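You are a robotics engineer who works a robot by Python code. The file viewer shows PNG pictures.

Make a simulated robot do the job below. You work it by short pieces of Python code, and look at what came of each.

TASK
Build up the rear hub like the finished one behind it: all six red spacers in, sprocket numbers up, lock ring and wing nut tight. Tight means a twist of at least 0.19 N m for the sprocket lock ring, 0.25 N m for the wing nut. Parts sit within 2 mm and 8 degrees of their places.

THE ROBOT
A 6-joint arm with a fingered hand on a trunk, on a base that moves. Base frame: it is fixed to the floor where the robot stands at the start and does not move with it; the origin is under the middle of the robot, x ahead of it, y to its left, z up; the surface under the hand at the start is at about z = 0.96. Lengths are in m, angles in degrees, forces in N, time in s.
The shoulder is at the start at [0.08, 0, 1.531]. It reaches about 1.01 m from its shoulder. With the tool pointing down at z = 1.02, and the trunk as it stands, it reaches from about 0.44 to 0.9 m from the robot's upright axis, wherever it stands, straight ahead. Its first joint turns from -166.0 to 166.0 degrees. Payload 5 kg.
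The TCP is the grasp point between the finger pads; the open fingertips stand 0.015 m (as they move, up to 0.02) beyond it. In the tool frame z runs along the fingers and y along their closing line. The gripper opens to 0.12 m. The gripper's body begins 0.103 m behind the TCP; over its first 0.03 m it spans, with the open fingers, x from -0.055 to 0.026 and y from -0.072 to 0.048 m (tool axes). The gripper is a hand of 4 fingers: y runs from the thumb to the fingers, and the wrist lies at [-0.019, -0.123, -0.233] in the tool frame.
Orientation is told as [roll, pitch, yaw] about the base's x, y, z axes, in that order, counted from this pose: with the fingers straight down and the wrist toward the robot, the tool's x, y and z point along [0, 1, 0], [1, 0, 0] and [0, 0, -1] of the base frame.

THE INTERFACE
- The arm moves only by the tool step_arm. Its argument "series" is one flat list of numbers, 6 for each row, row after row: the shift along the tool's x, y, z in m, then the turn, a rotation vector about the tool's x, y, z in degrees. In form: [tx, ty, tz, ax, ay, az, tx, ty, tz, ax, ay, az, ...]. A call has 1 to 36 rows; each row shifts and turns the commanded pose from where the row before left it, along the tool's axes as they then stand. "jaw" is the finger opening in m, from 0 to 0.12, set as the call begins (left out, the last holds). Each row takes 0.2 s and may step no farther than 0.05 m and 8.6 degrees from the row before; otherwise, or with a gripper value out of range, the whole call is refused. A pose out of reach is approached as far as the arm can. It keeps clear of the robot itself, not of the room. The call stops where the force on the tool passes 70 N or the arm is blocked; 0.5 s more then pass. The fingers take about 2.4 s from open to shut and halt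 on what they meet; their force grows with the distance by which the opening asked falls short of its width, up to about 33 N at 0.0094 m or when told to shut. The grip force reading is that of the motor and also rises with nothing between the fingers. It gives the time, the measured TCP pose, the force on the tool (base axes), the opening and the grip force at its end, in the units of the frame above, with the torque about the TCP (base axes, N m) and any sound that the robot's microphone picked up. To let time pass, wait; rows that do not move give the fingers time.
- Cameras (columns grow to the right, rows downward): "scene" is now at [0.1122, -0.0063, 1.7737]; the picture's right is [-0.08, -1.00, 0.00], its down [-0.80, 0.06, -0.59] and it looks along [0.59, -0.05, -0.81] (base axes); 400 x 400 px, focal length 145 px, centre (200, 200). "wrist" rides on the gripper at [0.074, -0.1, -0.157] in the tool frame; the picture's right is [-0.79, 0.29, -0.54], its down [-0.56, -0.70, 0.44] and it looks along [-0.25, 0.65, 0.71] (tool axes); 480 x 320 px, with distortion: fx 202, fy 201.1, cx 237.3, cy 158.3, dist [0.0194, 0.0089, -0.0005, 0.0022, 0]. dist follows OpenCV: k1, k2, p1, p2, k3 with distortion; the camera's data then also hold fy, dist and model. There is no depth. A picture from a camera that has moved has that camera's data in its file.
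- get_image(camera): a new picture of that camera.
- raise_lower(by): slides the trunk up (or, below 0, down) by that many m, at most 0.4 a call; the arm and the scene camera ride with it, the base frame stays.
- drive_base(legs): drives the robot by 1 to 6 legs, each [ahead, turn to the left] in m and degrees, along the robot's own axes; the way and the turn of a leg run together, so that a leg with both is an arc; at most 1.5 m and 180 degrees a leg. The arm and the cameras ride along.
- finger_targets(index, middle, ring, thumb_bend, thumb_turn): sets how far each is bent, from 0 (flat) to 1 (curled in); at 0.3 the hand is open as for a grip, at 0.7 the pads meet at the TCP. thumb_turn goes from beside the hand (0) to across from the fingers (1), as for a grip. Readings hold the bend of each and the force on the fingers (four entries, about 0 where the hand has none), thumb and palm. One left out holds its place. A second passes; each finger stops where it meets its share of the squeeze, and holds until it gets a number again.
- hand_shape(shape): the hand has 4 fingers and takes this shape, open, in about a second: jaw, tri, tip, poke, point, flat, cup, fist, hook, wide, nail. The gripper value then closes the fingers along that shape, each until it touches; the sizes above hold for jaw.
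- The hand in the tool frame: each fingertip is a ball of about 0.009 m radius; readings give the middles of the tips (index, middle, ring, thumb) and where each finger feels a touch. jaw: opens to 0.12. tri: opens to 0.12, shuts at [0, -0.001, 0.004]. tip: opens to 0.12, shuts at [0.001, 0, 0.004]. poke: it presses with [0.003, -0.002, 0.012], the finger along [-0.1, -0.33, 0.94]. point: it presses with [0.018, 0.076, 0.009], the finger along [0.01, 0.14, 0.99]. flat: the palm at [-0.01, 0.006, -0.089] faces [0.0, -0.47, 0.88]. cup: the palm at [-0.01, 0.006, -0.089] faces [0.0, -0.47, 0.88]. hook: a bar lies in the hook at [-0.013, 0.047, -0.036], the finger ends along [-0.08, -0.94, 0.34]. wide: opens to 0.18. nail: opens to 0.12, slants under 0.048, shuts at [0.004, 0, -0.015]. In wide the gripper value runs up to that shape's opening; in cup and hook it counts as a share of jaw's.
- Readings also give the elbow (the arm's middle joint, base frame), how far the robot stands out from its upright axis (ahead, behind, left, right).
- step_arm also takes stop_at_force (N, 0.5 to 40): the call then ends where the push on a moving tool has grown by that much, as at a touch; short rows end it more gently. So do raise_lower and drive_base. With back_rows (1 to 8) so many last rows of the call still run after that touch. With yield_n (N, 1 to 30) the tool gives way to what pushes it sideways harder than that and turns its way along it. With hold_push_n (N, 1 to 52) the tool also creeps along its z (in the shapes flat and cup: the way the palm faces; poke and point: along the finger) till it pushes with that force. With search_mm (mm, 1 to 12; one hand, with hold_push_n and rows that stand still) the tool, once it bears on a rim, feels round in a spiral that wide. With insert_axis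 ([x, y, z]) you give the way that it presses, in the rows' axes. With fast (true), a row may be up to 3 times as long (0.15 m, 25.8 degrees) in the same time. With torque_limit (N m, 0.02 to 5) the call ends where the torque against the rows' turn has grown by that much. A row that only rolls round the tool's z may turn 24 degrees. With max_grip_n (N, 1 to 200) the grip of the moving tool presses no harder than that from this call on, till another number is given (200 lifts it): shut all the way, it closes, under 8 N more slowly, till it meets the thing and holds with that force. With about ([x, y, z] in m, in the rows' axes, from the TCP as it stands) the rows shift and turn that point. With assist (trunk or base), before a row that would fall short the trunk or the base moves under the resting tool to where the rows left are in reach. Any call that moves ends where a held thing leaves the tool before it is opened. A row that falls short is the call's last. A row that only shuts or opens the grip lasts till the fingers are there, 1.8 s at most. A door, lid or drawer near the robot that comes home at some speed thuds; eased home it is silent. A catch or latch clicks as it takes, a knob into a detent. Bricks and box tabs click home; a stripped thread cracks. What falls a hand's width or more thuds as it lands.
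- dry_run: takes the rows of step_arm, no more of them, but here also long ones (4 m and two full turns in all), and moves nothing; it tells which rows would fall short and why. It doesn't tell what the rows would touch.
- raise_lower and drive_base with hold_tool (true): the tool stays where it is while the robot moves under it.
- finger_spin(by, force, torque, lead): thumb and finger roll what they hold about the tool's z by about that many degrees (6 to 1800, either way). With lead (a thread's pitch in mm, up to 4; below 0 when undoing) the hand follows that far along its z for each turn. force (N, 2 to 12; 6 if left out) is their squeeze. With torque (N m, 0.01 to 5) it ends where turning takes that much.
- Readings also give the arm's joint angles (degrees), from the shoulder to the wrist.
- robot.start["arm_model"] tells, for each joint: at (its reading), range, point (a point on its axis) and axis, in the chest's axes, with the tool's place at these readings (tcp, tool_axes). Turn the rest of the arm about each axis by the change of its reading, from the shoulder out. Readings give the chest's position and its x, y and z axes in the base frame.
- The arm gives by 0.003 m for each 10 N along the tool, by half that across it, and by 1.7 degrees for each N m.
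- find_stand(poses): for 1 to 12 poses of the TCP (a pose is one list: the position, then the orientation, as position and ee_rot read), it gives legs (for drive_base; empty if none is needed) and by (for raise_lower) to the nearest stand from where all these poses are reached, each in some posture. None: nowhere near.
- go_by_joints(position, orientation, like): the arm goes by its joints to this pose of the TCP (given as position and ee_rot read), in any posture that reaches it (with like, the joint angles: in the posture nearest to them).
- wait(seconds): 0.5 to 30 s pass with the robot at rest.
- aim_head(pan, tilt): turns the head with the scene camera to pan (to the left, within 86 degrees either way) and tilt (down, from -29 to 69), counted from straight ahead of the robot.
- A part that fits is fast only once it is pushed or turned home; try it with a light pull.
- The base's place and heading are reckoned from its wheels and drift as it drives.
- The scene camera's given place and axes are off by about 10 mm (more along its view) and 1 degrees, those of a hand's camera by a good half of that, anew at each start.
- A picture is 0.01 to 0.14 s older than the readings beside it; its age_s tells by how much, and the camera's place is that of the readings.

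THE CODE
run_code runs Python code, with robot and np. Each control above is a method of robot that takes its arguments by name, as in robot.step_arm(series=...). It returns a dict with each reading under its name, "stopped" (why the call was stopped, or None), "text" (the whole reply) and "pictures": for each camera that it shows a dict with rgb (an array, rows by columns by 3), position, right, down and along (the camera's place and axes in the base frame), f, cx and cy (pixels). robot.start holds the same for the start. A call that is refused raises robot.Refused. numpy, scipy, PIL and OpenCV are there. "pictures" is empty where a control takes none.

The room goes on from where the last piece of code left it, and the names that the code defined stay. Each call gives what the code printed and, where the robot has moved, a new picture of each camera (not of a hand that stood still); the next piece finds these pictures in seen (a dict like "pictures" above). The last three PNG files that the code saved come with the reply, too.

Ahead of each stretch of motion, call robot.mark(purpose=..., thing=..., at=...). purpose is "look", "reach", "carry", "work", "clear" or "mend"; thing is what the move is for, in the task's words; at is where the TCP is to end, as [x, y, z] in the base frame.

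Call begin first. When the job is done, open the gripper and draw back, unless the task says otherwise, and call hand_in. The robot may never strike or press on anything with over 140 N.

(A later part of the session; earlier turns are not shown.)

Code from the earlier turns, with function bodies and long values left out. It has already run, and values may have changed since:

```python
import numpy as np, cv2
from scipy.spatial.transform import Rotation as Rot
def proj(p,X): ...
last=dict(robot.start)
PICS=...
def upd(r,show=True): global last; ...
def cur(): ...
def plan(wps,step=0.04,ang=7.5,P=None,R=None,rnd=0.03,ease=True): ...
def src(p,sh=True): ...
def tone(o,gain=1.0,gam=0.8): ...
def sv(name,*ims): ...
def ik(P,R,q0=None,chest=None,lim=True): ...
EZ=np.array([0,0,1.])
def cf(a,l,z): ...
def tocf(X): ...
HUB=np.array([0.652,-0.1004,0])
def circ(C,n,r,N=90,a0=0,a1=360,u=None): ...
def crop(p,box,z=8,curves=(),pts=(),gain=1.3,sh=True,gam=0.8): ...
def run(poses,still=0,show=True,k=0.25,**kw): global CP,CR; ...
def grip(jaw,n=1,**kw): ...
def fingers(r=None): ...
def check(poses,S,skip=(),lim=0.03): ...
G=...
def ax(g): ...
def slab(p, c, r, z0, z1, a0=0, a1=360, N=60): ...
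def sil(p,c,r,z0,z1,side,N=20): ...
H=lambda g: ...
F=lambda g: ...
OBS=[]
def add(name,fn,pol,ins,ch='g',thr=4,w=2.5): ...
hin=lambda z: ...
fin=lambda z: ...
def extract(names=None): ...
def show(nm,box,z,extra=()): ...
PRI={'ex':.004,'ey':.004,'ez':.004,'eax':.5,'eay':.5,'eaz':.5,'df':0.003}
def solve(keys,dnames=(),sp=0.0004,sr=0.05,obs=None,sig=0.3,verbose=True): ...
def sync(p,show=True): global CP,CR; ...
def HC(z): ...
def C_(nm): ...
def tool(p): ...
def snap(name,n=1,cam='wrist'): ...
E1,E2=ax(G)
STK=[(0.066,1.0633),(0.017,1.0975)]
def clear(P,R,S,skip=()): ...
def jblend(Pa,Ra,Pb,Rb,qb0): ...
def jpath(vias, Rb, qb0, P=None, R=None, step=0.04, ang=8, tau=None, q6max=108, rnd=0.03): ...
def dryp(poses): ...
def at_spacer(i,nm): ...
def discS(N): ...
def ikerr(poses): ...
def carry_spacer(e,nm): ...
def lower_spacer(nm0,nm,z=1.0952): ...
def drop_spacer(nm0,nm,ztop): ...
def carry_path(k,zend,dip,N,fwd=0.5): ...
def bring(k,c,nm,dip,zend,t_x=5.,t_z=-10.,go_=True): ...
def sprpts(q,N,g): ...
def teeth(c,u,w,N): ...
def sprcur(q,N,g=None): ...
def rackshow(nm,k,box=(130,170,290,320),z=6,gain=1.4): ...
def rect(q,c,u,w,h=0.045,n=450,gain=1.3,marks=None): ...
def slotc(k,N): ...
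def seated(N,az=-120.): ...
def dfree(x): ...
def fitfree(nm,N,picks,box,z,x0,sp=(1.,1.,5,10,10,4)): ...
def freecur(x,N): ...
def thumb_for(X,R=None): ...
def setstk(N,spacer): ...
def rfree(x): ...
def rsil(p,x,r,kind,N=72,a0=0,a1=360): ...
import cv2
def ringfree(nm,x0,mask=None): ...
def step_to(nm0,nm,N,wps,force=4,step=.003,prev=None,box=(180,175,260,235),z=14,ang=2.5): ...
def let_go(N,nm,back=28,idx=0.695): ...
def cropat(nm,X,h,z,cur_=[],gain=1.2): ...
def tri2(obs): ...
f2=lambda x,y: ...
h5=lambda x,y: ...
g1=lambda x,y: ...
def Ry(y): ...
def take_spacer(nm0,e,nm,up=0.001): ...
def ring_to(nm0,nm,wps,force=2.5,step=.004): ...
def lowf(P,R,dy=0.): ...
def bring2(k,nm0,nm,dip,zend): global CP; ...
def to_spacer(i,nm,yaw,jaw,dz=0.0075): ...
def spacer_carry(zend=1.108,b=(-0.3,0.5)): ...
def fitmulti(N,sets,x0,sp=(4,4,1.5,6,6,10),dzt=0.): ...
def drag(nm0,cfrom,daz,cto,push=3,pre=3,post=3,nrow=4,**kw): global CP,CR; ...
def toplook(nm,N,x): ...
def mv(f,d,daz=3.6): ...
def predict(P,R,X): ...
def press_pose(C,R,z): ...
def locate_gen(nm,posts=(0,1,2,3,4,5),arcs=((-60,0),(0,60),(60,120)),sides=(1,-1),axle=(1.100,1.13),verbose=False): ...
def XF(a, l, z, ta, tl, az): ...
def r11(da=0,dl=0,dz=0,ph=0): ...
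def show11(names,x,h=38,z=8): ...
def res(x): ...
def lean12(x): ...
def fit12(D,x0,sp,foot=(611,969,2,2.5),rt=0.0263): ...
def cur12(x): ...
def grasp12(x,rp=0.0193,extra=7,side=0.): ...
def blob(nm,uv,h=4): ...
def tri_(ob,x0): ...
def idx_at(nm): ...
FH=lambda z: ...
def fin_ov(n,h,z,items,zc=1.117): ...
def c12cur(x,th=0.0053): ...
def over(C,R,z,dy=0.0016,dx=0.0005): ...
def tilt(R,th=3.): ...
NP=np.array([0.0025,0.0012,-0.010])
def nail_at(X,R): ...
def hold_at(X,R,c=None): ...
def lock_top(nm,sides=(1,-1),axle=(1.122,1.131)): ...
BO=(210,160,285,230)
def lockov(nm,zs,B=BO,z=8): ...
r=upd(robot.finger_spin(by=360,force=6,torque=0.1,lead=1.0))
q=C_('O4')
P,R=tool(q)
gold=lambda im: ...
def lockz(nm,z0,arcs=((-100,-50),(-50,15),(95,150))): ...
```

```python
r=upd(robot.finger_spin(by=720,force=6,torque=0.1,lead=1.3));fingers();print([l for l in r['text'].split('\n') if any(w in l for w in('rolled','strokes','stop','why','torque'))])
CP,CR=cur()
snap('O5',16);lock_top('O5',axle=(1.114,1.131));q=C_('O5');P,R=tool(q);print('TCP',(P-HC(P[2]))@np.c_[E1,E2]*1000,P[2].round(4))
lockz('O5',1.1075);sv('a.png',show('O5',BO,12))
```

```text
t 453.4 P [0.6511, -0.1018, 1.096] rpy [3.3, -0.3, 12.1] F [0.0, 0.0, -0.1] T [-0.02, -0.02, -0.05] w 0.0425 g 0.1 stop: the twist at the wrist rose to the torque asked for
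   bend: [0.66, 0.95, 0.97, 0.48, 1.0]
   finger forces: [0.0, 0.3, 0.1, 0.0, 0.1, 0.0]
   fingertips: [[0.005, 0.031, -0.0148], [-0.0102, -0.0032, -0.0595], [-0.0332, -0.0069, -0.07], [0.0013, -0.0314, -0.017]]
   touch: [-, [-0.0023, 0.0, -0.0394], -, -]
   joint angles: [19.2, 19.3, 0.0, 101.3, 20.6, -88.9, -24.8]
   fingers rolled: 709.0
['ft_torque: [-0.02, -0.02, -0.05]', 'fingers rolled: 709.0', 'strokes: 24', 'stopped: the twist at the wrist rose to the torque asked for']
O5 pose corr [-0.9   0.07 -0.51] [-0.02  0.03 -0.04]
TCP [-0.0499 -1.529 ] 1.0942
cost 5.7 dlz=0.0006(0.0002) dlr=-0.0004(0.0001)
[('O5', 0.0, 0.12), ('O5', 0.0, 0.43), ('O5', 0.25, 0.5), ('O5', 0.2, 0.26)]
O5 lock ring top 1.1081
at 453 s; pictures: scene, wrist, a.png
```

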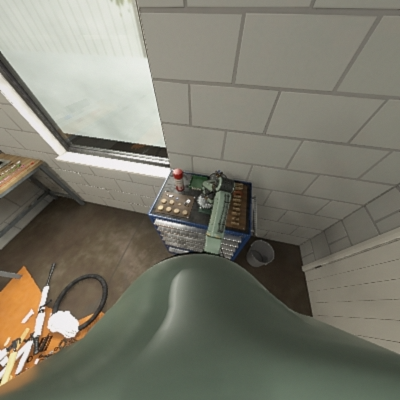

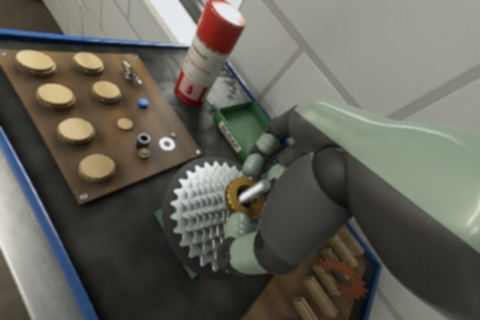

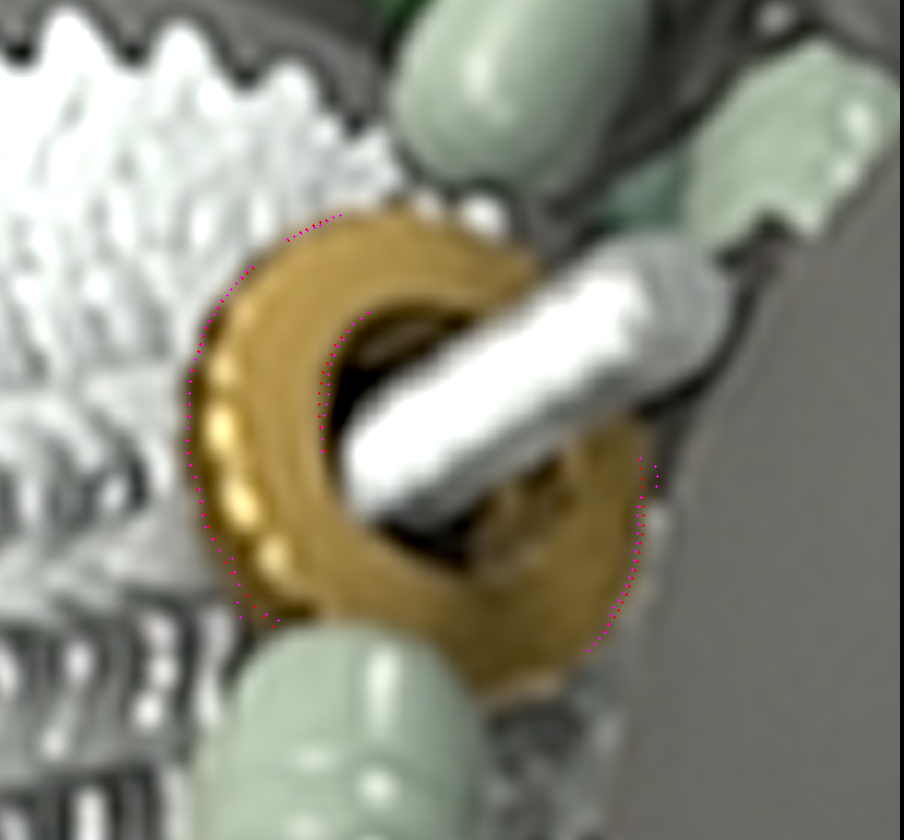

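```python
def lockF(nm,z0,arcs):
    OBS.clear();G['dlz']=0.;G['dlr']=0.;G['dfx']=0.;G['dfy']=0.;PRI['dfx']=PRI['dfy']=0.0005
    ins=lambda g:np.r_[F(g),z0-.002];cen=lambda g:F(g)+[g['dfx'],g['dfy']]
    for a0,a1 in arcs:
        add(nm,lambda p,g,a0=a0,a1=a1:slab(p,cen(g),0.0199+g['dlr'],z0+g['dlz']-.0055,z0+g['dlz']-.0007,a0,a1,24),-1,ins,gold,3,3)
    for it in range(3): extract();solve(['dlz','dlr','dfx','dfy'],verbose=it==2)
    print(nm,'finished ring top',round(z0+G['dlz'],4))
    c_=proj(C_(nm),FH(1.106));h=int(0.03*202/np.linalg.norm(C_(nm)['position']-FH(1.106))*1.35)
    return cv2.resize(show(nm,(int(c_[0])-h,int(c_[1])-h,int(c_[0])+h,int(c_[1])+h),8),(400,400))
ims=[lockF(nm,1.1065,((-125,-60),(-60,0),(0,60),(60,115))) for nm in ('F6','E1','K6','L7','L8','N4')]
sv('a.png',np.vstack([np.hstack(ims[:3]),np.hstack(ims[3:])]))
```

```text
cost 20.3 dlz=-0.0003(0.0005) dlr=-0.0003(0.0001) dfx=-0.0000(0.0005) dfy=0.0002(0.0002)
[('F6', -0.0, 1.22), ('F6', 0.09, 1.19), ('F6', -0.3, 0.36), ('F6', 0.22, 0.59)]
F6 finished ring top 1.1062
cost 7.9 dlz=-0.0010(0.0004) dlr=-0.0003(0.0001) dfx=0.0000(0.0005) dfy=0.0001(0.0001)
[('E1', 0.28, 0.59), ('E1', -0.06, 0.63), ('E1', -0.26, 0.35), ('E1', 0.2, 0.16)]
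E1 finished ring top 1.1055
cost 5.4 dlz=-0.0009(0.0003) dlr=-0.0004(0.0002) dfx=0.0000(0.0005) dfy=0.0001(0.0002)
[('K6', 0.1, 0.34), ('K6', 0.1, 0.34), ('K6', -0.1, 0.29), ('K6', 0.1, 0.22)]
K6 finished ring top 1.1056
cost 5.2 dlz=-0.0008(0.0002) dlr=-0.0001(0.0003) dfx=0.0000(0.0005) dfy=0.0001(0.0004)
[('L7', -0.3, 0.48), ('L7', -0.2, 0.2), ('L7', 0.15, 0.19), ('L7', 0.1, 0.22)]
L7 finished ring top 1.1057
cost 7.8 dlz=-0.0008(0.0002) dlr=-0.0001(0.0004) dfx=-0.0000(0.0005) dfy=-0.0000(0.0004)
[('L8', -0.65, 0.42), ('L8', -0.3, 0.17), ('L8', 0.2, 0.19), ('L8', -0.2, 0.22)]
L8 finished ring top 1.1057
cost 7.1 dlz=-0.0012(0.0002) dlr=-0.0005(0.0003) dfx=-0.0001(0.0004) dfy=-0.0001(0.0005)
[('N4', 0.25, 0.56), ('N4', 0.08, 0.07), ('N4', -0.28, 0.15), ('N4', 0.37, 0.32)]
N4 finished ring top 1.1053
at 453 s; pictures: a.png
```

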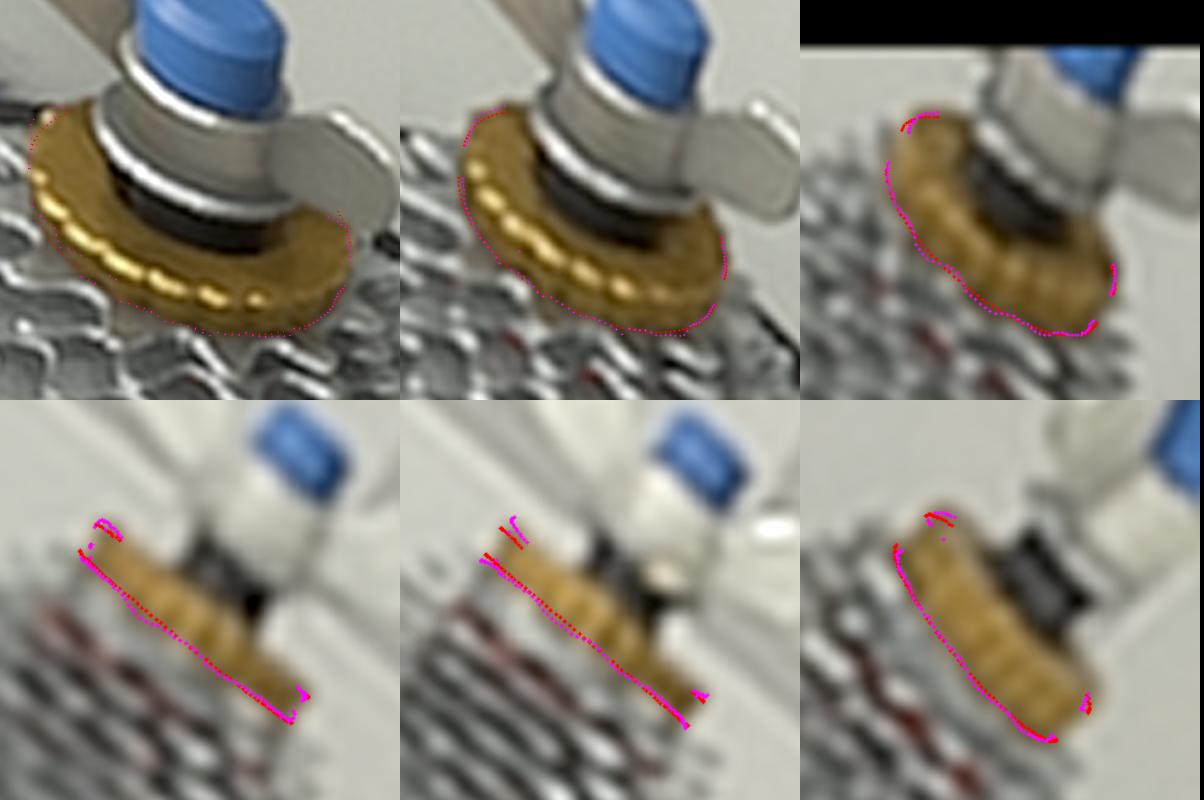

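```python
sync(PICS['O5'])
r=run([(CP+EZ*0.0008+E2*0.0006,CR)],still=3,jaw=0.0,max_grip_n=9,k=0);fingers()
def wrist(deg,lim,step=6,still=0,**kw):
    P0,R0_=CP.copy(),CR.copy();n=int(np.ceil(abs(deg)/step));C=np.r_[(P0+R0_@NP)[:2],0];poses=[]
    for f in np.arange(1,n+1)/n:
        Rz=Rot.from_rotvec([0,0,np.radians(-deg*f)]).as_matrix();poses.append((P0+(Rz-np.eye(3))@((P0-C)*[1,1,0]),Rz@R0_))
    e,mq=ikerr(poses)
    if e>0.5 or mq>114: print('NOT RUN',e,mq);return
    kw2=dict(kw)
    if lim: kw2['torque_limit']=lim
    r=run(poses,still=still,k=0,**kw2);fingers();return r
r=wrist(24,0.12)
snap('O6',16);lock_top('O6',axle=(1.114,1.131));q=C_('O6');P,R=tool(q);print('TCP',(P-HC(P[2]))@np.c_[E1,E2]*1000,P[2].round(4))
lockz('O6',1.1075);sv('a.png',show('O6',BO,12))
```

```text
cam-pose minus cmd [-0.31 -0.31 -1.85] [-0.2   0.18  0.07]
t 454.7 cf [0.6498 0.1023 1.0955] rpy [3.3, -0.2, 12.2] err mm [-1.   0.2  0.5] [ 0.2 -0.1  0. ] F [-1.7, -1.8, -0.1] T [0.01, 0.06, 0.05] w 0.0332 g 9.1 stop: None
   bend: [0.71, 0.97, 0.99, 0.48, 1.0]
   finger forces: [8.1, 1.5, 0.0, 0.0, 10.1, 0.1]
   fingertips: [[0.0026, 0.025, -0.0147], [-0.0106, -0.0037, -0.063], [-0.0332, -0.0083, -0.0723], [0.0037, -0.0281, -0.0174]]
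   touch: [[0.0012, 0.0186, -0.0124], [-0.0028, -0.0006, -0.0426], -, [0.0008, -0.0197, -0.011]]
   joint angles: [19.1, 19.4, 0.0, 101.3, 20.6, -89.1, -24.7]
t 455.7 cf [0.6507 0.103  1.0966] rpy [3.0, -0.1, 5.3] err mm [0.8 0.1 1.6] [-0.1 -0.  17.1] F [0.4, -2.1, 1.1] T [0.0, 0.01, 0.09] w 0.0329 g 8.5 stop: stopped in row 3: the torque grew by the amount asked; the commanded pose is now the measured one
   bend: [0.71, 1.0, 1.0, 0.48, 1.0]
   finger forces: [8.7, 0.3, 0.1, 0.0, 8.8, 0.0]
   fingertips: [[0.003, 0.026, -0.0152], [-0.0112, -0.0028, -0.0699], [-0.0328, -0.0041, -0.078], [0.0028, -0.0285, -0.0161]]
   touch: [[0.0003, 0.0191, -0.0093], [-0.0039, 0.0001, -0.0414], -, [0.0003, -0.0198, -0.01]]
   joint angles: [17.6, 18.1, 0.0, 103.5, 15.8, -87.8, -17.7]
O6 pose corr [-1.35 -0.41  0.33] [-0.01  0.07  0.06]
TCP [-1.083  -1.2511] 1.0963
cost 6.1 dlz=0.0011(0.0002) dlr=-0.0003(0.0001)
[('O6', 0.2, 0.19), ('O6', -0.1, 0.71), ('O6', -0.0, 0.34), ('O6', 0.2, 0.17)]
O6 lock ring top 1.1086
at 456 s; pictures: scene, wrist, a.png
```

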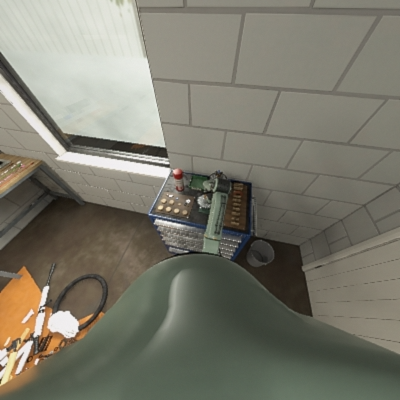

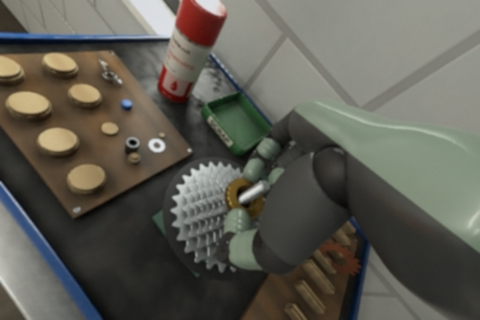

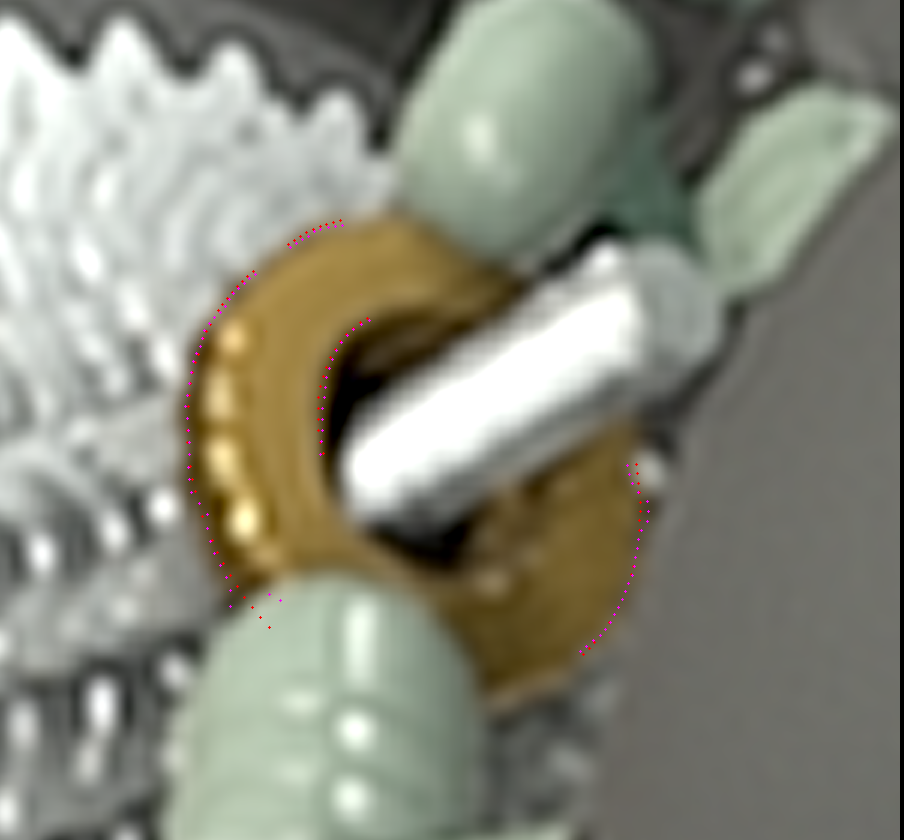

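```python
ims=[]
for nm in ('O5','O6'):
    q=C_(nm);c_=proj(q,HC(1.10));Bx=(int(c_[0])-32,int(c_[1])-26,int(c_[0])+8,int(c_[1])+30)
    ims.append(np.vstack([crop(q,Bx,11,gain=0.8,gam=1.4),crop(q,Bx,11,[seated(12)[0],circ(HC(1.1000),EZ,.0196,90),circ(HC(1.1026),EZ,.0196,90)],gain=0.8,gam=1.4)]))
sv('a.png',np.hstack(ims))
q=C_('O6');sv('b.png',crop(q,(150,150,300,290),7.5,[seated(28)[0],seated(21)[0],seated(15)[0],circ(HC(1.137),EZ,.0048,30)],gain=0.9,gam=1.2))
```

```text
at 456 s; pictures: a.png, b.png
```

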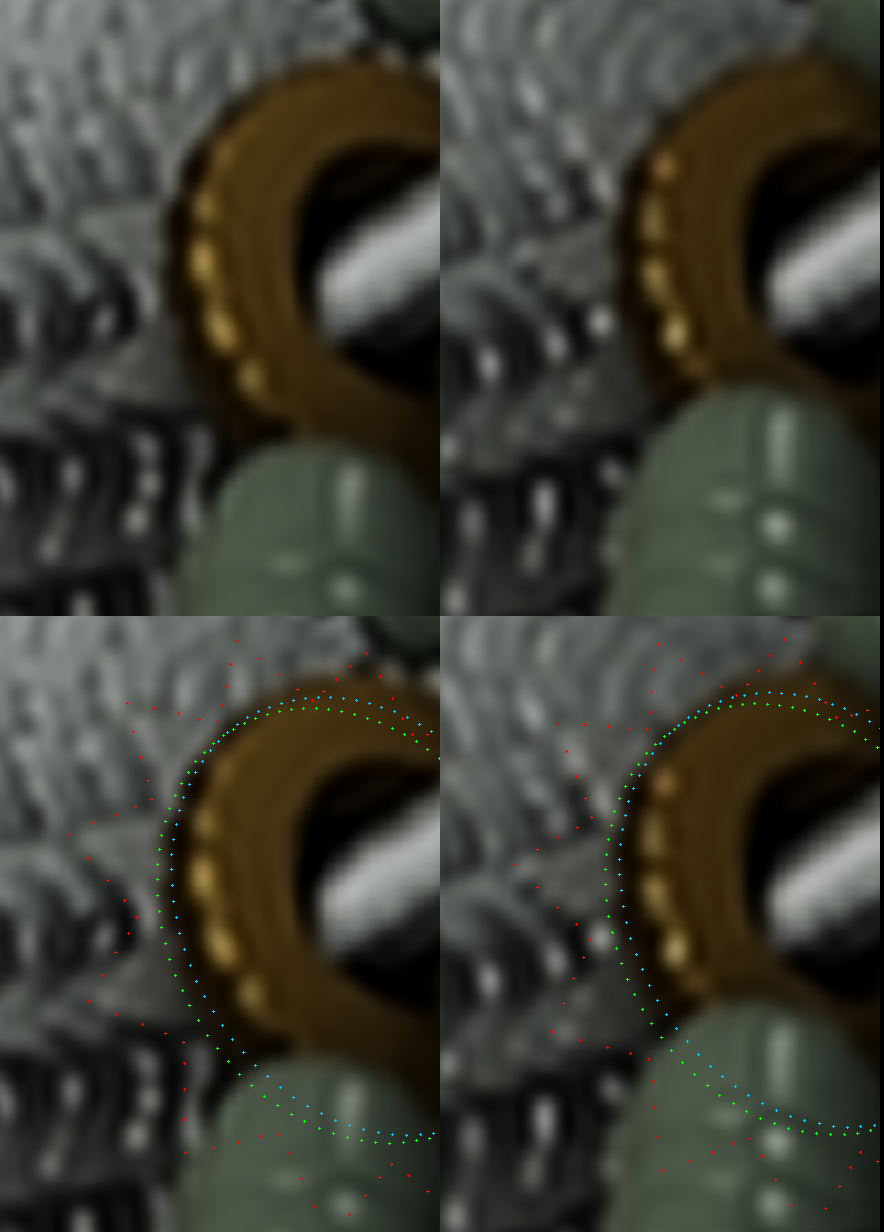

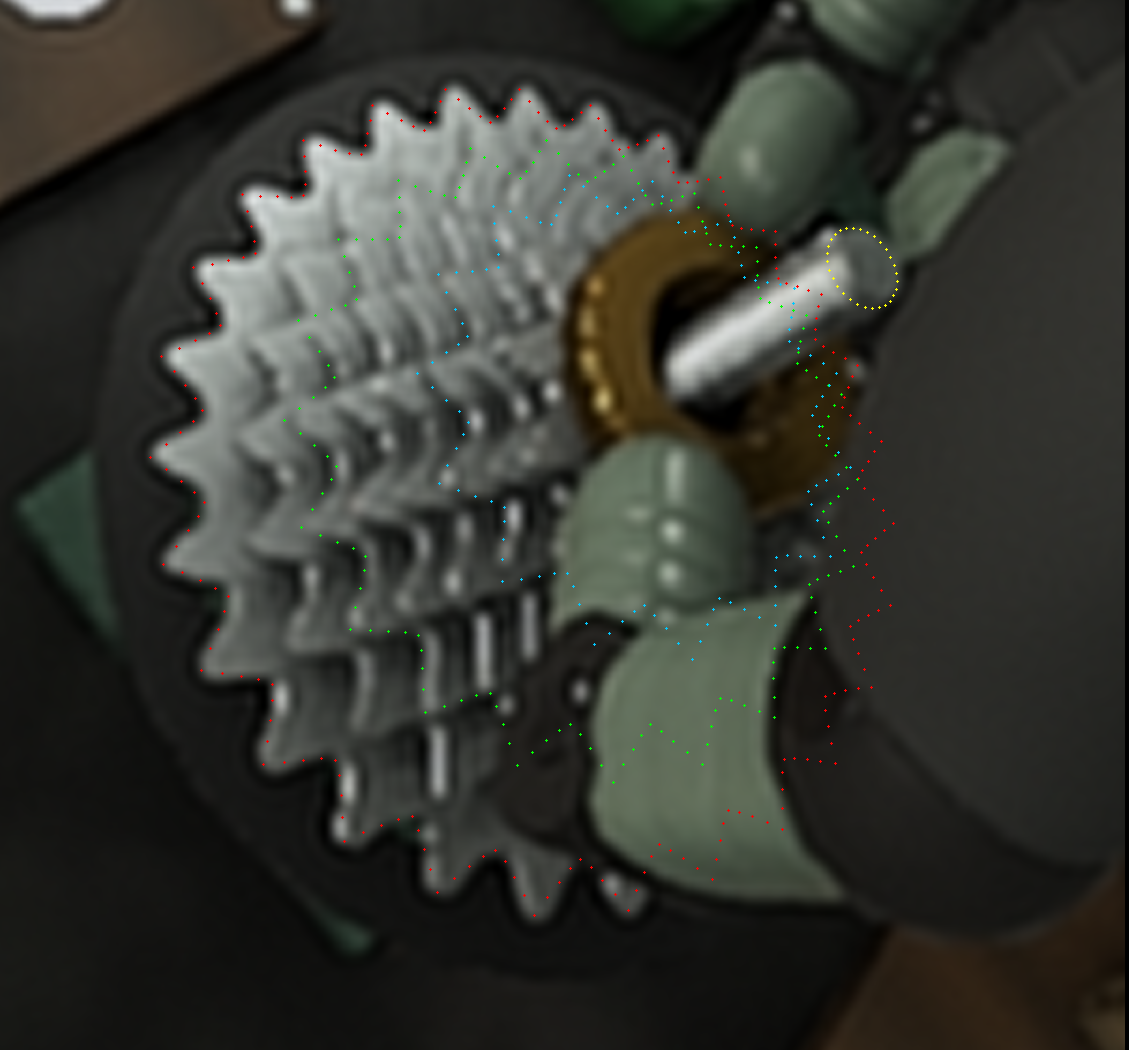

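```python
sync(PICS['O6'])
r=run([(CP-EZ*0.0002+E2*0.0005+E1*0.0004,CR),(CP-EZ*0.0016+E2*0.001+E1*0.0008,CR)],still=1,jaw=0.040,k=0)
r=grip(0.0,n=3,max_grip_n=16);fingers()
r=wrist(48,0.28,step=3)
r=upd(robot.wait(seconds=0.6));print([l for l in r['text'].split('\n') if 'force' in l or 'torque' in l or 'sound' in l])
snap('O7',16);lock_top('O7',axle=(1.114,1.131));q=C_('O7');P,R=tool(q);print('TCP',(P-HC(P[2]))@np.c_[E1,E2]*1000,P[2].round(4))
lockz('O7',1.1075);sv('a.png',show('O7',BO,12))
```

```text
cam-pose minus cmd [-1.1  -0.63 -0.33] [-0.05  0.2   0.08]
t 457.0 cf [0.6513 0.1035 1.0971] rpy [3.1, 0.0, 5.2] err mm [0.7 0.2 2.4] [ 0.1 -0.1 -0.2] F [0.3, -2.7, 4.3] T [0.08, 0.04, 0.02] w 0.0392 g 0.1 stop: None
t 458.5 cf [0.6508 0.1045 1.0951] rpy [3.2, -0.1, 5.3] err mm [0.6 1.3 0.4] [ 0.3 -0.2 -0.1] F [1.2, -2.2, 1.3] T [0.14, -0.11, 0.05] w 0.0316 g 15.6 stop: None
   bend: [0.71, 0.98, 1.0, 0.48, 1.0]
   finger forces: [14.6, 4.0, 0.0, 0.0, 16.8, 0.0]
   fingertips: [[0.0045, 0.0243, -0.0159], [-0.0122, -0.0041, -0.0645], [-0.0327, -0.0065, -0.0746], [0.0034, -0.0277, -0.0156]]
   touch: [[-0.0007, 0.0187, -0.008], [-0.0039, -0.0003, -0.044], -, [0.0029, -0.0209, -0.0135]]
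   joint angles: [17.6, 18.1, 0.0, 103.1, 16.0, -87.2, -17.7]
t 461.0 cf [0.6502 0.1043 1.0944] rpy [3.4, 0.1, -10.4] err mm [ 1.2 -0.1 -0.3] [ 0.4 -0.2 32.2] F [-0.4, -3.2, 1.0] T [0.04, -0.03, 0.27] w 0.028 g 16.2 stop: stopped in row 6: the torque grew by the amount asked; the commanded pose is now the measured one
   bend: [0.71, 1.0, 1.0, 0.48, 1.0]
   finger forces: [21.2, 2.1, 0.0, 0.1, 24.0, 0.0]
   fingertips: [[0.005, 0.0232, -0.0136], [-0.0109, -0.0029, -0.0696], [-0.0328, -0.0053, -0.078], [0.0009, -0.0264, -0.0161]]
   touch: [[0.0026, 0.0181, -0.0127], [-0.0038, -0.0013, -0.0444], -, [0.001, -0.0198, -0.0125]]
   joint angles: [13.9, 16.1, 0.0, 106.2, 4.8, -85.5, -1.2]
t 461.6 P [0.6511, -0.0995, 1.0945] rpy [3.4, 0.1, -10.4] F [0.3, -4.3, 1.3] T [0.07, 0.04, 0.31] w 0.0281 g 16.0 stop: None
['ft_force: [0.3, -4.3, 1.3]', 'mean force: [-0.68, -3.22, 0.2]', 'ft_torque: [0.07, 0.04, 0.31]', 'gripper_force: 16.0', 'finger forces: [22.2, 1.7, 0.1, 0.1, 21.0, 0.0]']
O7 pose corr [-1.38 -0.23  0.71] [-0.05  0.07  0.  ]
TCP [-0.8424  0.0608] 1.0947
cost 9.5 dlz=0.0015(0.0003) dlr=-0.0006(0.0001)
[('O7', 0.1, 0.2), ('O7', -0.11, 0.49), ('O7', 0.46, 0.65), ('O7', 0.29, 0.16)]
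O7 lock ring top 1.109
at 462 s; pictures: scene, wrist, a.png
```

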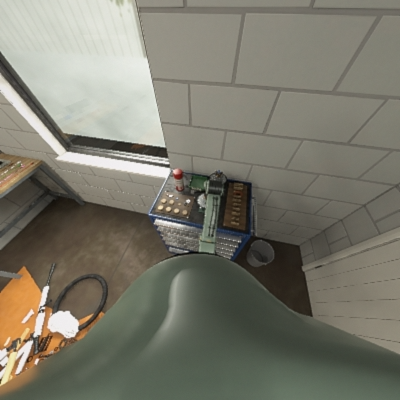

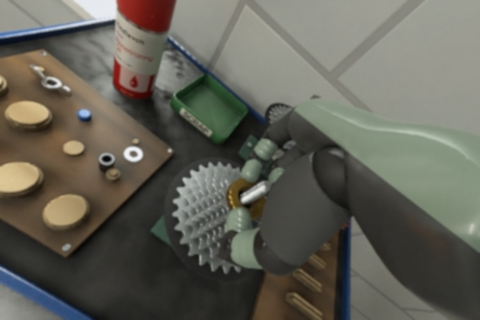

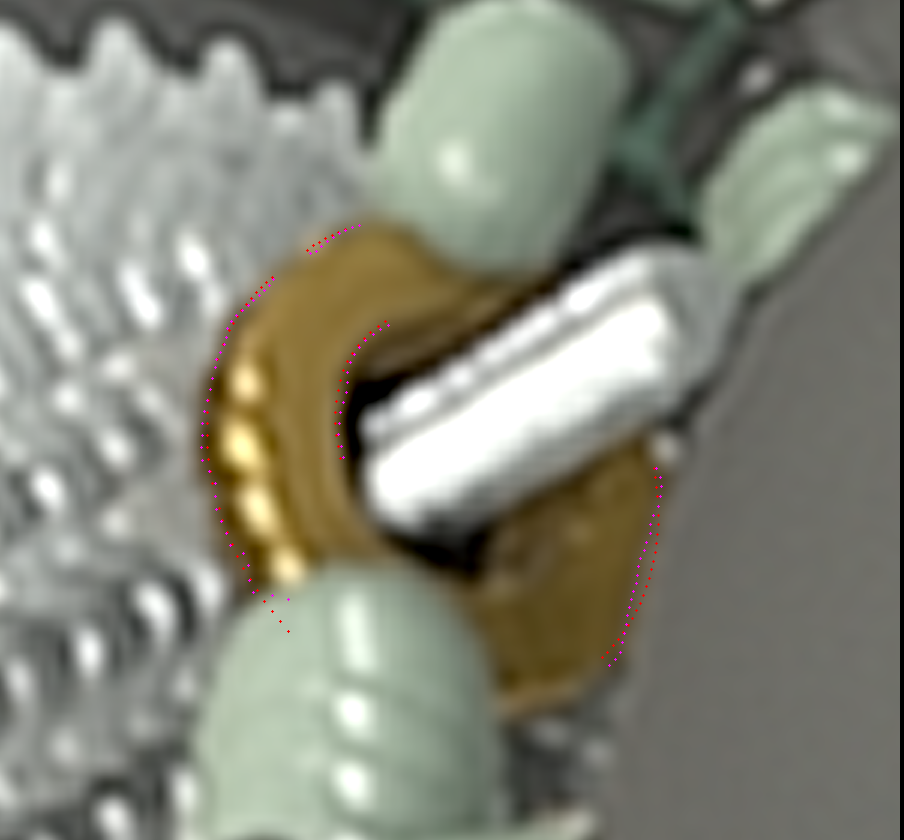

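```python
def pitched(yaw,p): R=Ry(yaw);return R@Rot.from_rotvec([np.radians(-p),0,0]).as_matrix()
print((pitched(0,35)@[0,0,1])@np.c_[E1,E2,EZ])
for yaw,p,pos in ((0,35,(0.585,0.02,1.09)),(0,45,(0.60,0.02,1.09)),(-20,45,(0.60,0.05,1.09)),(-40,45,(0.58,0.10,1.10)),(-50,45,(0.57,0.14,1.09)),(-60,40,(0.575,0.17,1.07)),(-60,30,(0.58,0.18,1.05))):
    P=cf(*pos);R=pitched(yaw,p);qq,e=ik(P,R,np.array(last['joint angles']));camp=P+R@np.array([.074,-.1,-.157])
    print(yaw,p,pos,'work',predict(P,R,HC(1.10)),'fin',predict(P,R,FH(1.10)),'cam',tocf(camp).round(3),'dist',np.linalg.norm(camp-HC(1.1)).round(3),round(e,1),qq.round(0))
```

```text
[ 0.5736  0.     -0.8192]
0 35 (0.585, 0.02, 1.09) work [185. 131.] fin [217. 123.] cam [0.413 0.094 1.161] dist 0.246 0.0 [ 23. -14.   0. 120.   8. -35.  -8.]
0 45 (0.6, 0.02, 1.09) work [178. 139.] fin [204. 141.] cam [0.418 0.094 1.13 ] dist 0.235 0.0 [ 23. -15.   0. 114.  16. -17. -16.]
-20 45 (0.6, 0.05, 1.09) work [189. 150.] fin [180. 125.] cam [0.455 0.182 1.13 ] dist 0.214 0.0 [ -1. -12.   0. 111. -67. -42.  66.]
-40 45 (0.58, 0.1, 1.1) work [199. 164.] fin [154. 113.] cam [0.488 0.273 1.14 ] dist 0.239 0.0 [-19.  -1.   0. 102. -79. -79.  77.]
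-50 45 (0.57, 0.14, 1.09) work [210. 157.] fin [148. 102.] cam [0.51  0.327 1.13 ] dist 0.266 0.0 [-25.   8.   0.  91. -82. -94.  82.]
-60 40 (0.575, 0.17, 1.07) work [225. 142.] fin [148.  76.] cam [0.55  0.361 1.126] dist 0.278 0.0 [ -26.   17.    0.   77.  -78. -105.   88.]
-60 30 (0.58, 0.18, 1.05) work [247. 124.] fin [171.  50.] cam [0.562 0.36  1.136] dist 0.274 0.0 [ -24.   18.    0.   80.  -68. -104.   87.]
at 462 s; pictures: none, as the robot has not moved
```

```python
def nailpts(w=0.03):
    h=w/2
    return np.array([[0.003,0.009+h,-0.014,.0095],[0.003,0.028+h,-0.030,.011],[0.003,0.036+h*.7,-0.055,.012],[0.003,0.04+h*.3,-0.08,.013],[0.002,-0.009-h,-0.015,.0095],[0.002,-0.025-h,-0.022,.012],[0.002,-0.040-h,-0.029,.014],[0,-0.04-h*.6,-0.06,.018],
      [-0.011,0.005,-0.040,.0095],[-0.033,0.005,-0.047,.0095],[-0.011,0.036,-0.052,.01],[-0.033,0.036,-0.055,.01],[-0.033,0.04,-0.085,.012],[0,-0.05,-0.09,.022],[-0.015,-0.01,-0.125,.045],[-0.018,-0.06,-0.16,.045],[-0.019,-0.123,-0.233,.055],[0.074,-0.1,-0.157,.03]])
STK.append((0.0205,1.108));SN=nailpts(0.03);out=[]
for yaw in (-20,-30,-40,-50,-60):
  for p in (20,30,40,50):
    R=pitched(yaw,p)
    for a_ in np.arange(0.56,0.66,0.02):
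      for l_ in np.arange(0.04,0.22,0.02):
        for z_ in (1.05,1.07,1.09,1.11,1.13,1.15):
            P=cf(a_,l_,z_);camp=P+R@np.array([.074,-.1,-.157]);d=np.linalg.norm(camp-HC(1.1));el=np.degrees(np.arcsin((camp[2]-1.10)/d))
            if el>14 or d>0.26: continue
            uv=predict(P,R,HC(1.10));uf=predict(P,R,FH(1.10))
            if not(40<uv[0]<222 and 45<uv[1]<200 and uf[1]>25 and np.linalg.norm(uv-uf)>45): continue
            if min(clear(P,R,SN,skip=('board',)).values())<0.015: continue
            out.append((round(d,3),round(el),yaw,p,round(a_,2),round(l_,2),z_,uv.tolist(),uf.tolist()))
out.sort()
for o in out[:14]:
    qq,e=ik(cf(*o[4:7]),pitched(o[2],o[3]),np.array([-15,10,0,95,-60,-80,70.]));print(o,round(e,1),qq.round(0))
```

```text
(np.float64(0.161), 9, -60, 40, np.float64(0.58), np.float64(0.04), 1.07, [171.0, 121.0], [72.0, 27.0]) 0.0 [-13.   6.   0.  92. -77. -93.  82.]
(np.float64(0.166), -2, -60, 50, np.float64(0.58), np.float64(0.04), 1.07, [174.0, 118.0], [66.0, 44.0]) 0.0 [-15.   6.   0.  85. -87. -93.  89.]
(np.float64(0.167), 5, -60, 50, np.float64(0.58), np.float64(0.04), 1.09, [159.0, 138.0], [55.0, 57.0]) 0.0 [-15.   6.   0.  88. -87. -93.  85.]
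(np.float64(0.168), -9, -60, 50, np.float64(0.58), np.float64(0.04), 1.05, [189.0, 97.0], [76.0, 31.0]) 0.0 [-15.   7.   0.  81. -87. -93.  92.]
(np.float64(0.17), 12, -60, 50, np.float64(0.58), np.float64(0.04), 1.11, [144.0, 159.0], [45.0, 70.0]) 0.0 [-15.   6.   0.  92. -87. -93.  82.]
(np.float64(0.172), 11, -50, 50, np.float64(0.6), np.float64(0.04), 1.11, [160.0, 168.0], [91.0, 97.0]) 0.0 [-13.   2.   0.  96. -86. -81.  81.]
(np.float64(0.176), 2, -50, 40, np.float64(0.58), np.float64(0.04), 1.05, [186.0, 98.0], [118.0, 40.0]) 0.0 [-12.   0.   0.  96. -76. -82.  81.]
(np.float64(0.178), 8, -50, 40, np.float64(0.58), np.float64(0.04), 1.07, [172.0, 118.0], [110.0, 52.0]) 0.0 [-12.   0.   0.  99. -75. -83.  78.]
(np.float64(0.179), -2, -60, 50, np.float64(0.56), np.float64(0.04), 1.07, [156.0, 105.0], [56.0, 37.0]) 0.0 [-16.   4.   0.  88. -87. -94.  88.]
(np.float64(0.179), 5, -60, 50, np.float64(0.56), np.float64(0.04), 1.09, [142.0, 125.0], [46.0, 50.0]) 0.0 [-16.   4.   0.  91. -87. -94.  85.]
(np.float64(0.182), 11, -60, 50, np.float64(0.56), np.float64(0.04), 1.11, [127.0, 146.0], [35.0, 63.0]) 0.0 [-16.   4.   0.  95. -88. -95.  82.]
(np.float64(0.183), -2, -50, 50, np.float64(0.58), np.float64(0.04), 1.07, [174.0, 118.0], [101.0, 69.0]) 0.0 [-14.   0.   0.  92. -87. -82.  87.]
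(np.float64(0.183), 4, -50, 50, np.float64(0.58), np.float64(0.04), 1.09, [160.0, 137.0], [93.0, 80.0]) 0.0 [-14.  -0.   0.  96. -86. -82.  84.]
(np.float64(0.183), 11, -40, 30, np.float64(0.58), np.float64(0.04), 1.05, [189.0, 98.0], [156.0, 41.0]) 0.0 [ -7.  -4.   0. 107. -60. -73.  67.]
at 462 s; pictures: none, as the robot has not moved
```

```python
sync(PICS['O7'])
robot.mark(purpose='clear',thing='lock ring',at=list(HC(1.148)))
r=grip(0.047,n=2);print(last['ft_torque'])
r=run(plan([(np.r_[(CP+CR[:,0]*-0.001)[:2],1.148],CR)],0.02,P=CP,R=CR,ease=False))
Pl,Rl=cf(0.578,0.105,1.108),pitched(-50,48)
poses=jpath([cf(0.60,0.104,1.15),Pl],Rl,[-20,2,0,95,-82,-84,82],tau=[.55,1],ang=8)
check(poses,nailpts(0.047),skip=('board',));e,mq=ikerr(poses);print(e,mq,predict(Pl,Rl,HC(1.1)),predict(Pl,Rl,FH(1.1)))
if e<0.5 and mq<114.3:
    robot.mark(purpose='look',thing='lock ring',at=list(Pl))
    r=run(poses,jaw=0.032);fingers()
    snap('O8',24);q=C_('O8')
    sv('a.png',cropat('O8',HC(1.095),62,9,gain=1.2));sv('b.png',cropat('O8',FH(1.095),35,16,gain=1.2))
```

```text
cam-pose minus cmd [-0.47 -0.85  0.33] [0.02 0.14 0.12]
t 463.3 cf [0.6502 0.1047 1.0951] rpy [3.4, 0.0, -10.7] err mm [0.6 1.3 0.4] [-0.  -0.2 -0.4] F [-0.2, -1.1, 0.9] T [0.09, 0.0, 0.02] w 0.0483 g 0.1 stop: None
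[0.09, 0.0, 0.02]
t 464.4 cf [0.6495 0.1049 1.1486] rpy [3.3, 0.0, -10.7] err mm [0.2 2.6 0.6] [-0.1 -0.2 -0.4] F [1.0, -0.1, -0.3] T [0.0, 0.02, -0.01] w 0.0483 g 0.0 stop: None
rows 13 near: {'hub': (0.022, 2)} ik err 0.0 q end [-21.   5.   0.  94. -85. -90.  81.] max dq [4. 2. 0. 3. 8. 3. 9.]
2.3912262625916598e-11 103.47154422417144 [189. 169.] [125. 108.]
t 467.4 cf [0.5796 0.1058 1.1073] rpy [-0.1, -48.5, -67.9] err mm [ 1.8  0.2 -0.7] [-0.5 -0.1 -0.2] F [0.2, -0.7, 0.2] T [-0.02, -0.04, -0.01] w 0.0326 g 0.0 stop: None
   bend: [0.71, 0.93, 0.95, 0.48, 1.0]
   finger forces: [0.0, 0.0, 0.0, 0.0, 0.1, 0.0]
   fingertips: [[0.0037, 0.0251, -0.0151], [-0.0116, -0.0042, -0.0555], [-0.0327, -0.0085, -0.0651], [0.0024, -0.0274, -0.0161]]
   joint angles: [-21.5, 5.4, 0.0, 93.5, -85.4, -90.2, 81.1]
at 467 s; pictures: scene, wrist, a.png, b.png
```

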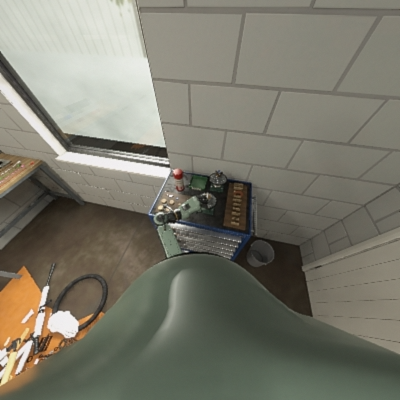

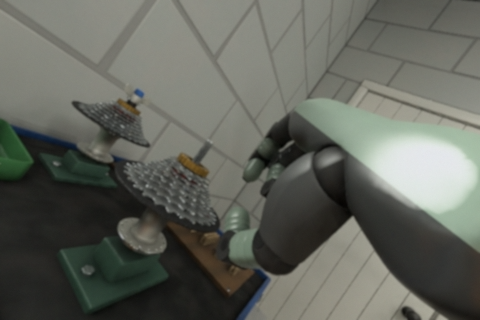

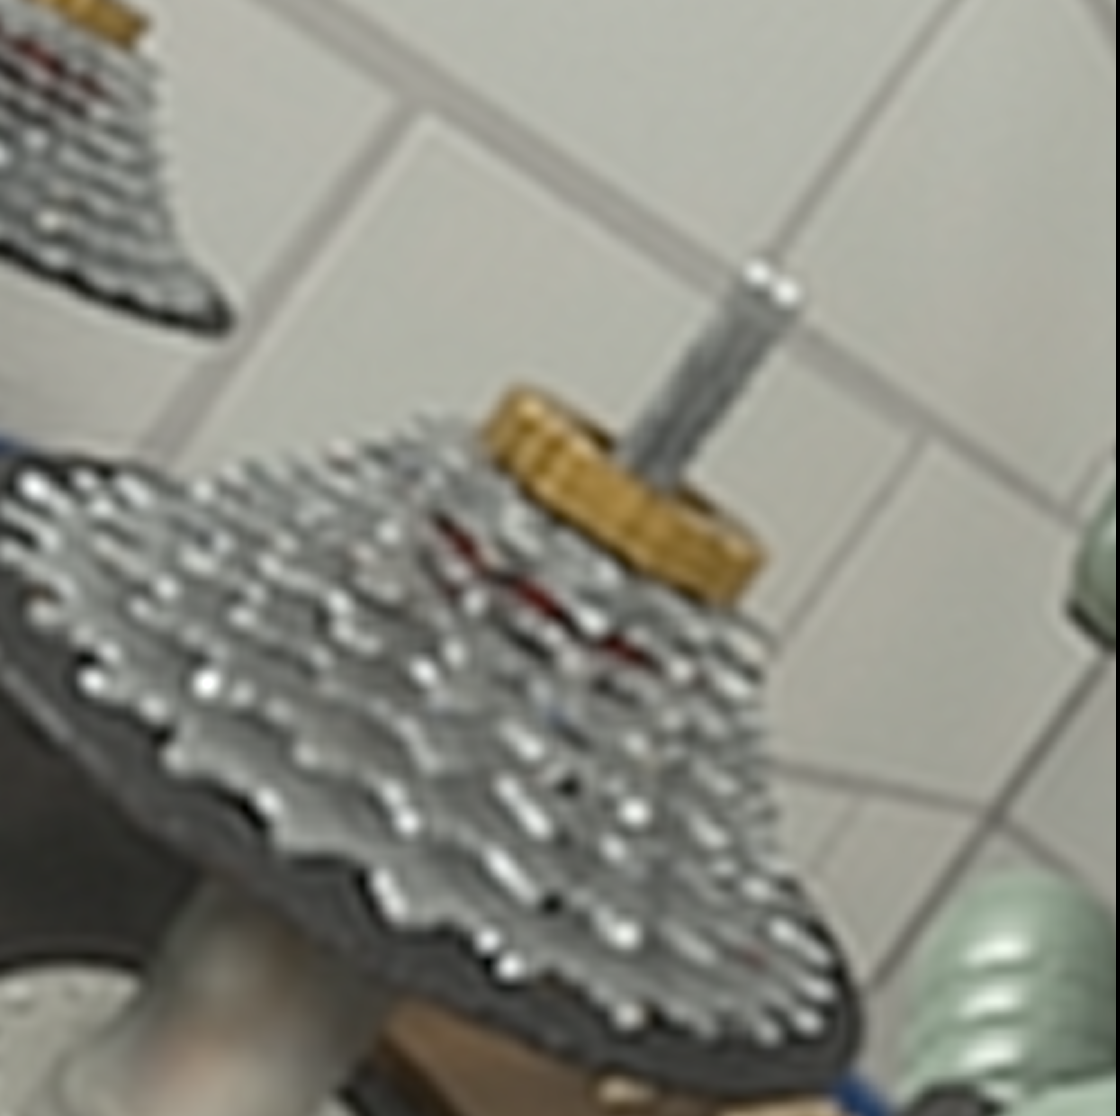

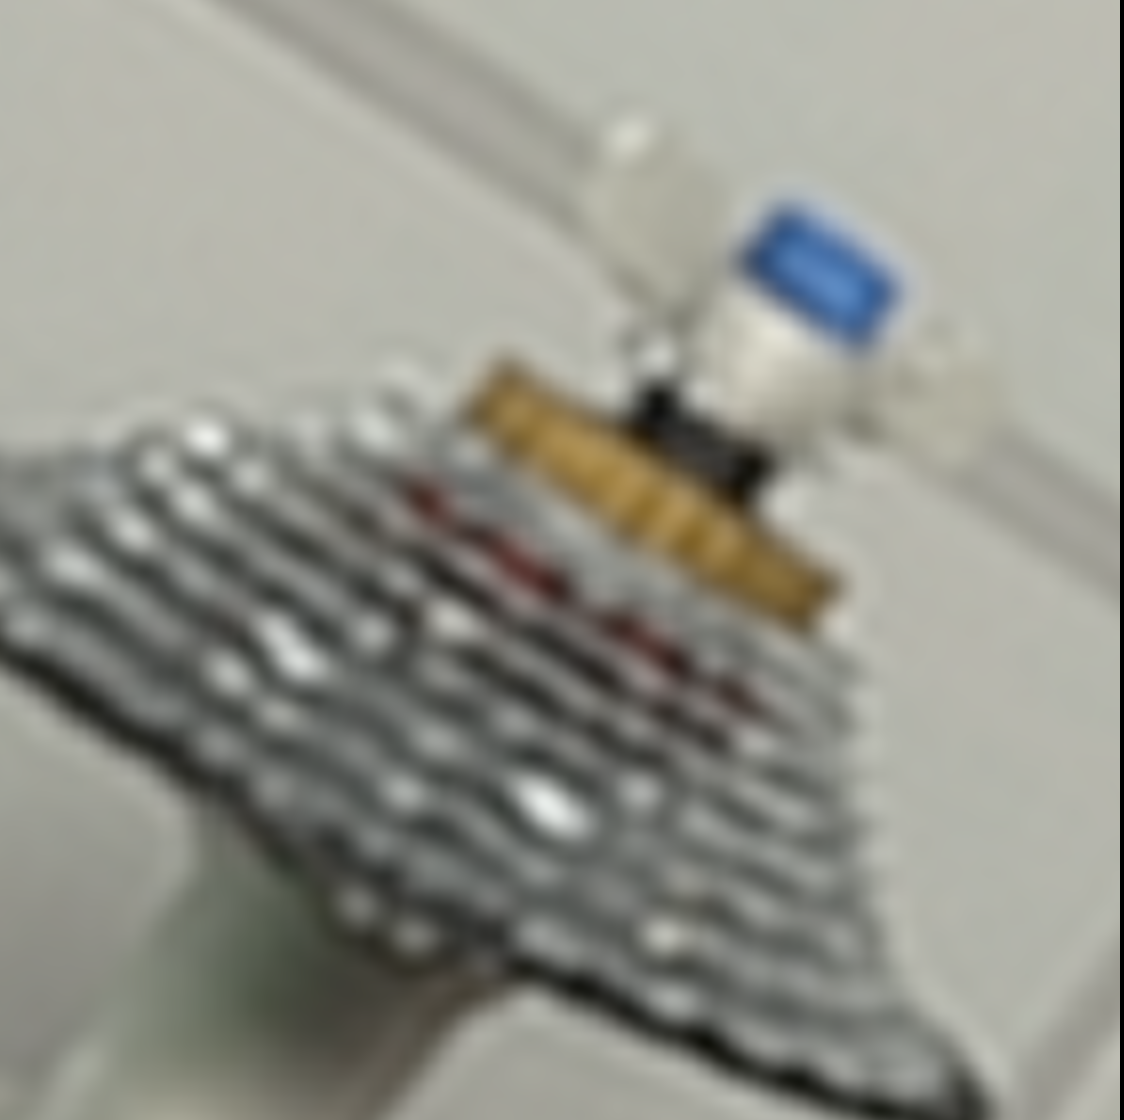

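```python
nm='O8';OBS.clear()
for cen,ins in ((H,hin),(F,fin)):
    for a0,a1 in((-80,-30),(-30,30),(30,80)): add(nm,lambda p,g,a0=a0,a1=a1,cen=cen:slab(p,cen(g),g['rg'],g['zg']-.002,g['zg'],a0,a1,20),1,ins('zg'),thr=3,w=2.5)
for sd in(1,-1): add(nm,lambda p,g,sd=sd:sil(p,H(g),g['r4'],1.113,1.13,sd),1,lambda g:np.r_[H(g),1.12],w=2)
for it in range(3): extract();solve([],[nm],sp=0.001,sr=0.12,verbose=it==2)
q=C_(nm)
def side(q,c,z0=1.055,z1=1.145,hw=0.05,res=0.00009,marks=()):
    d=q['position'][:2]-c;d/=np.linalg.norm(d);u=np.r_[-d[1],d[0],0]
    xs=np.arange(-hw,hw,res);zs=np.arange(z1,z0,-res);X=np.r_[c,0]+xs[None,:,None]*u+zs[:,None,None]*EZ
    uv=proj(q,X).astype(np.float32);im=np.ascontiguousarray(tone(cv2.remap(src(q,True),uv[...,0],uv[...,1],cv2.INTER_CUBIC),1.2,.8))
    for z in np.arange(1.06,1.1451,0.005):
        y=int((z1-z)/res);cv2.line(im,(0,y),(25,y),(255,255,0),1);cv2.putText(im,'%.3f'%z,(27,y+4),0,.4,(255,255,0),1)
    cp_=q['position']
    for (r_,z,col) in marks:
        Y=circ(np.r_[c,z],EZ,r_,70);t=((np.r_[c,0]-cp_)[:2]@d)/((Y-cp_)[:,:2]@d);Z=cp_+(Y-cp_)*t[:,None]
        for p_,f in zip(Z,t):
            if f>=1: cv2.circle(im,(int(((p_-np.r_[c,0])@u+hw)/res),int((z1-p_[2])/res)),1,col,-1)
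    return im
mk=[(0.0197,1.1065,(255,0,0)),(0.0197,1.1000,(0,255,0)),(0.0215,1.0906,(0,200,255)),(0.0658,1.0613,(255,0,255))]
sv('a.png',np.hstack([side(q,HUB[:2],res=.00012,hw=0.04,marks=mk),side(q,FH(0)[:2],res=.00012,hw=0.04,marks=mk)]))
sv('b.png',np.vstack([side(q,HUB[:2],z0=1.045,z1=1.115,res=.00014,hw=0.075,marks=mk),side(q,FH(0)[:2],z0=1.045,z1=1.115,res=.00014,hw=0.075,marks=mk)]))
```

```text
cost 81.7 
O8 [ 0.3  -2.56 -0.88] [0.287 0.534 0.193]
[('O8', -1.57, 0.77), ('O8', -1.15, 1.72), ('O8', 0.35, 1.2), ('O8', 0.71, 0.47), ('O8', 0.51, 0.56), ('O8', 0.12, 0.38), ('O8', 0.12, 0.09), ('O8', -1.86, 0.03)]
at 467 s; pictures: a.png, b.png
```

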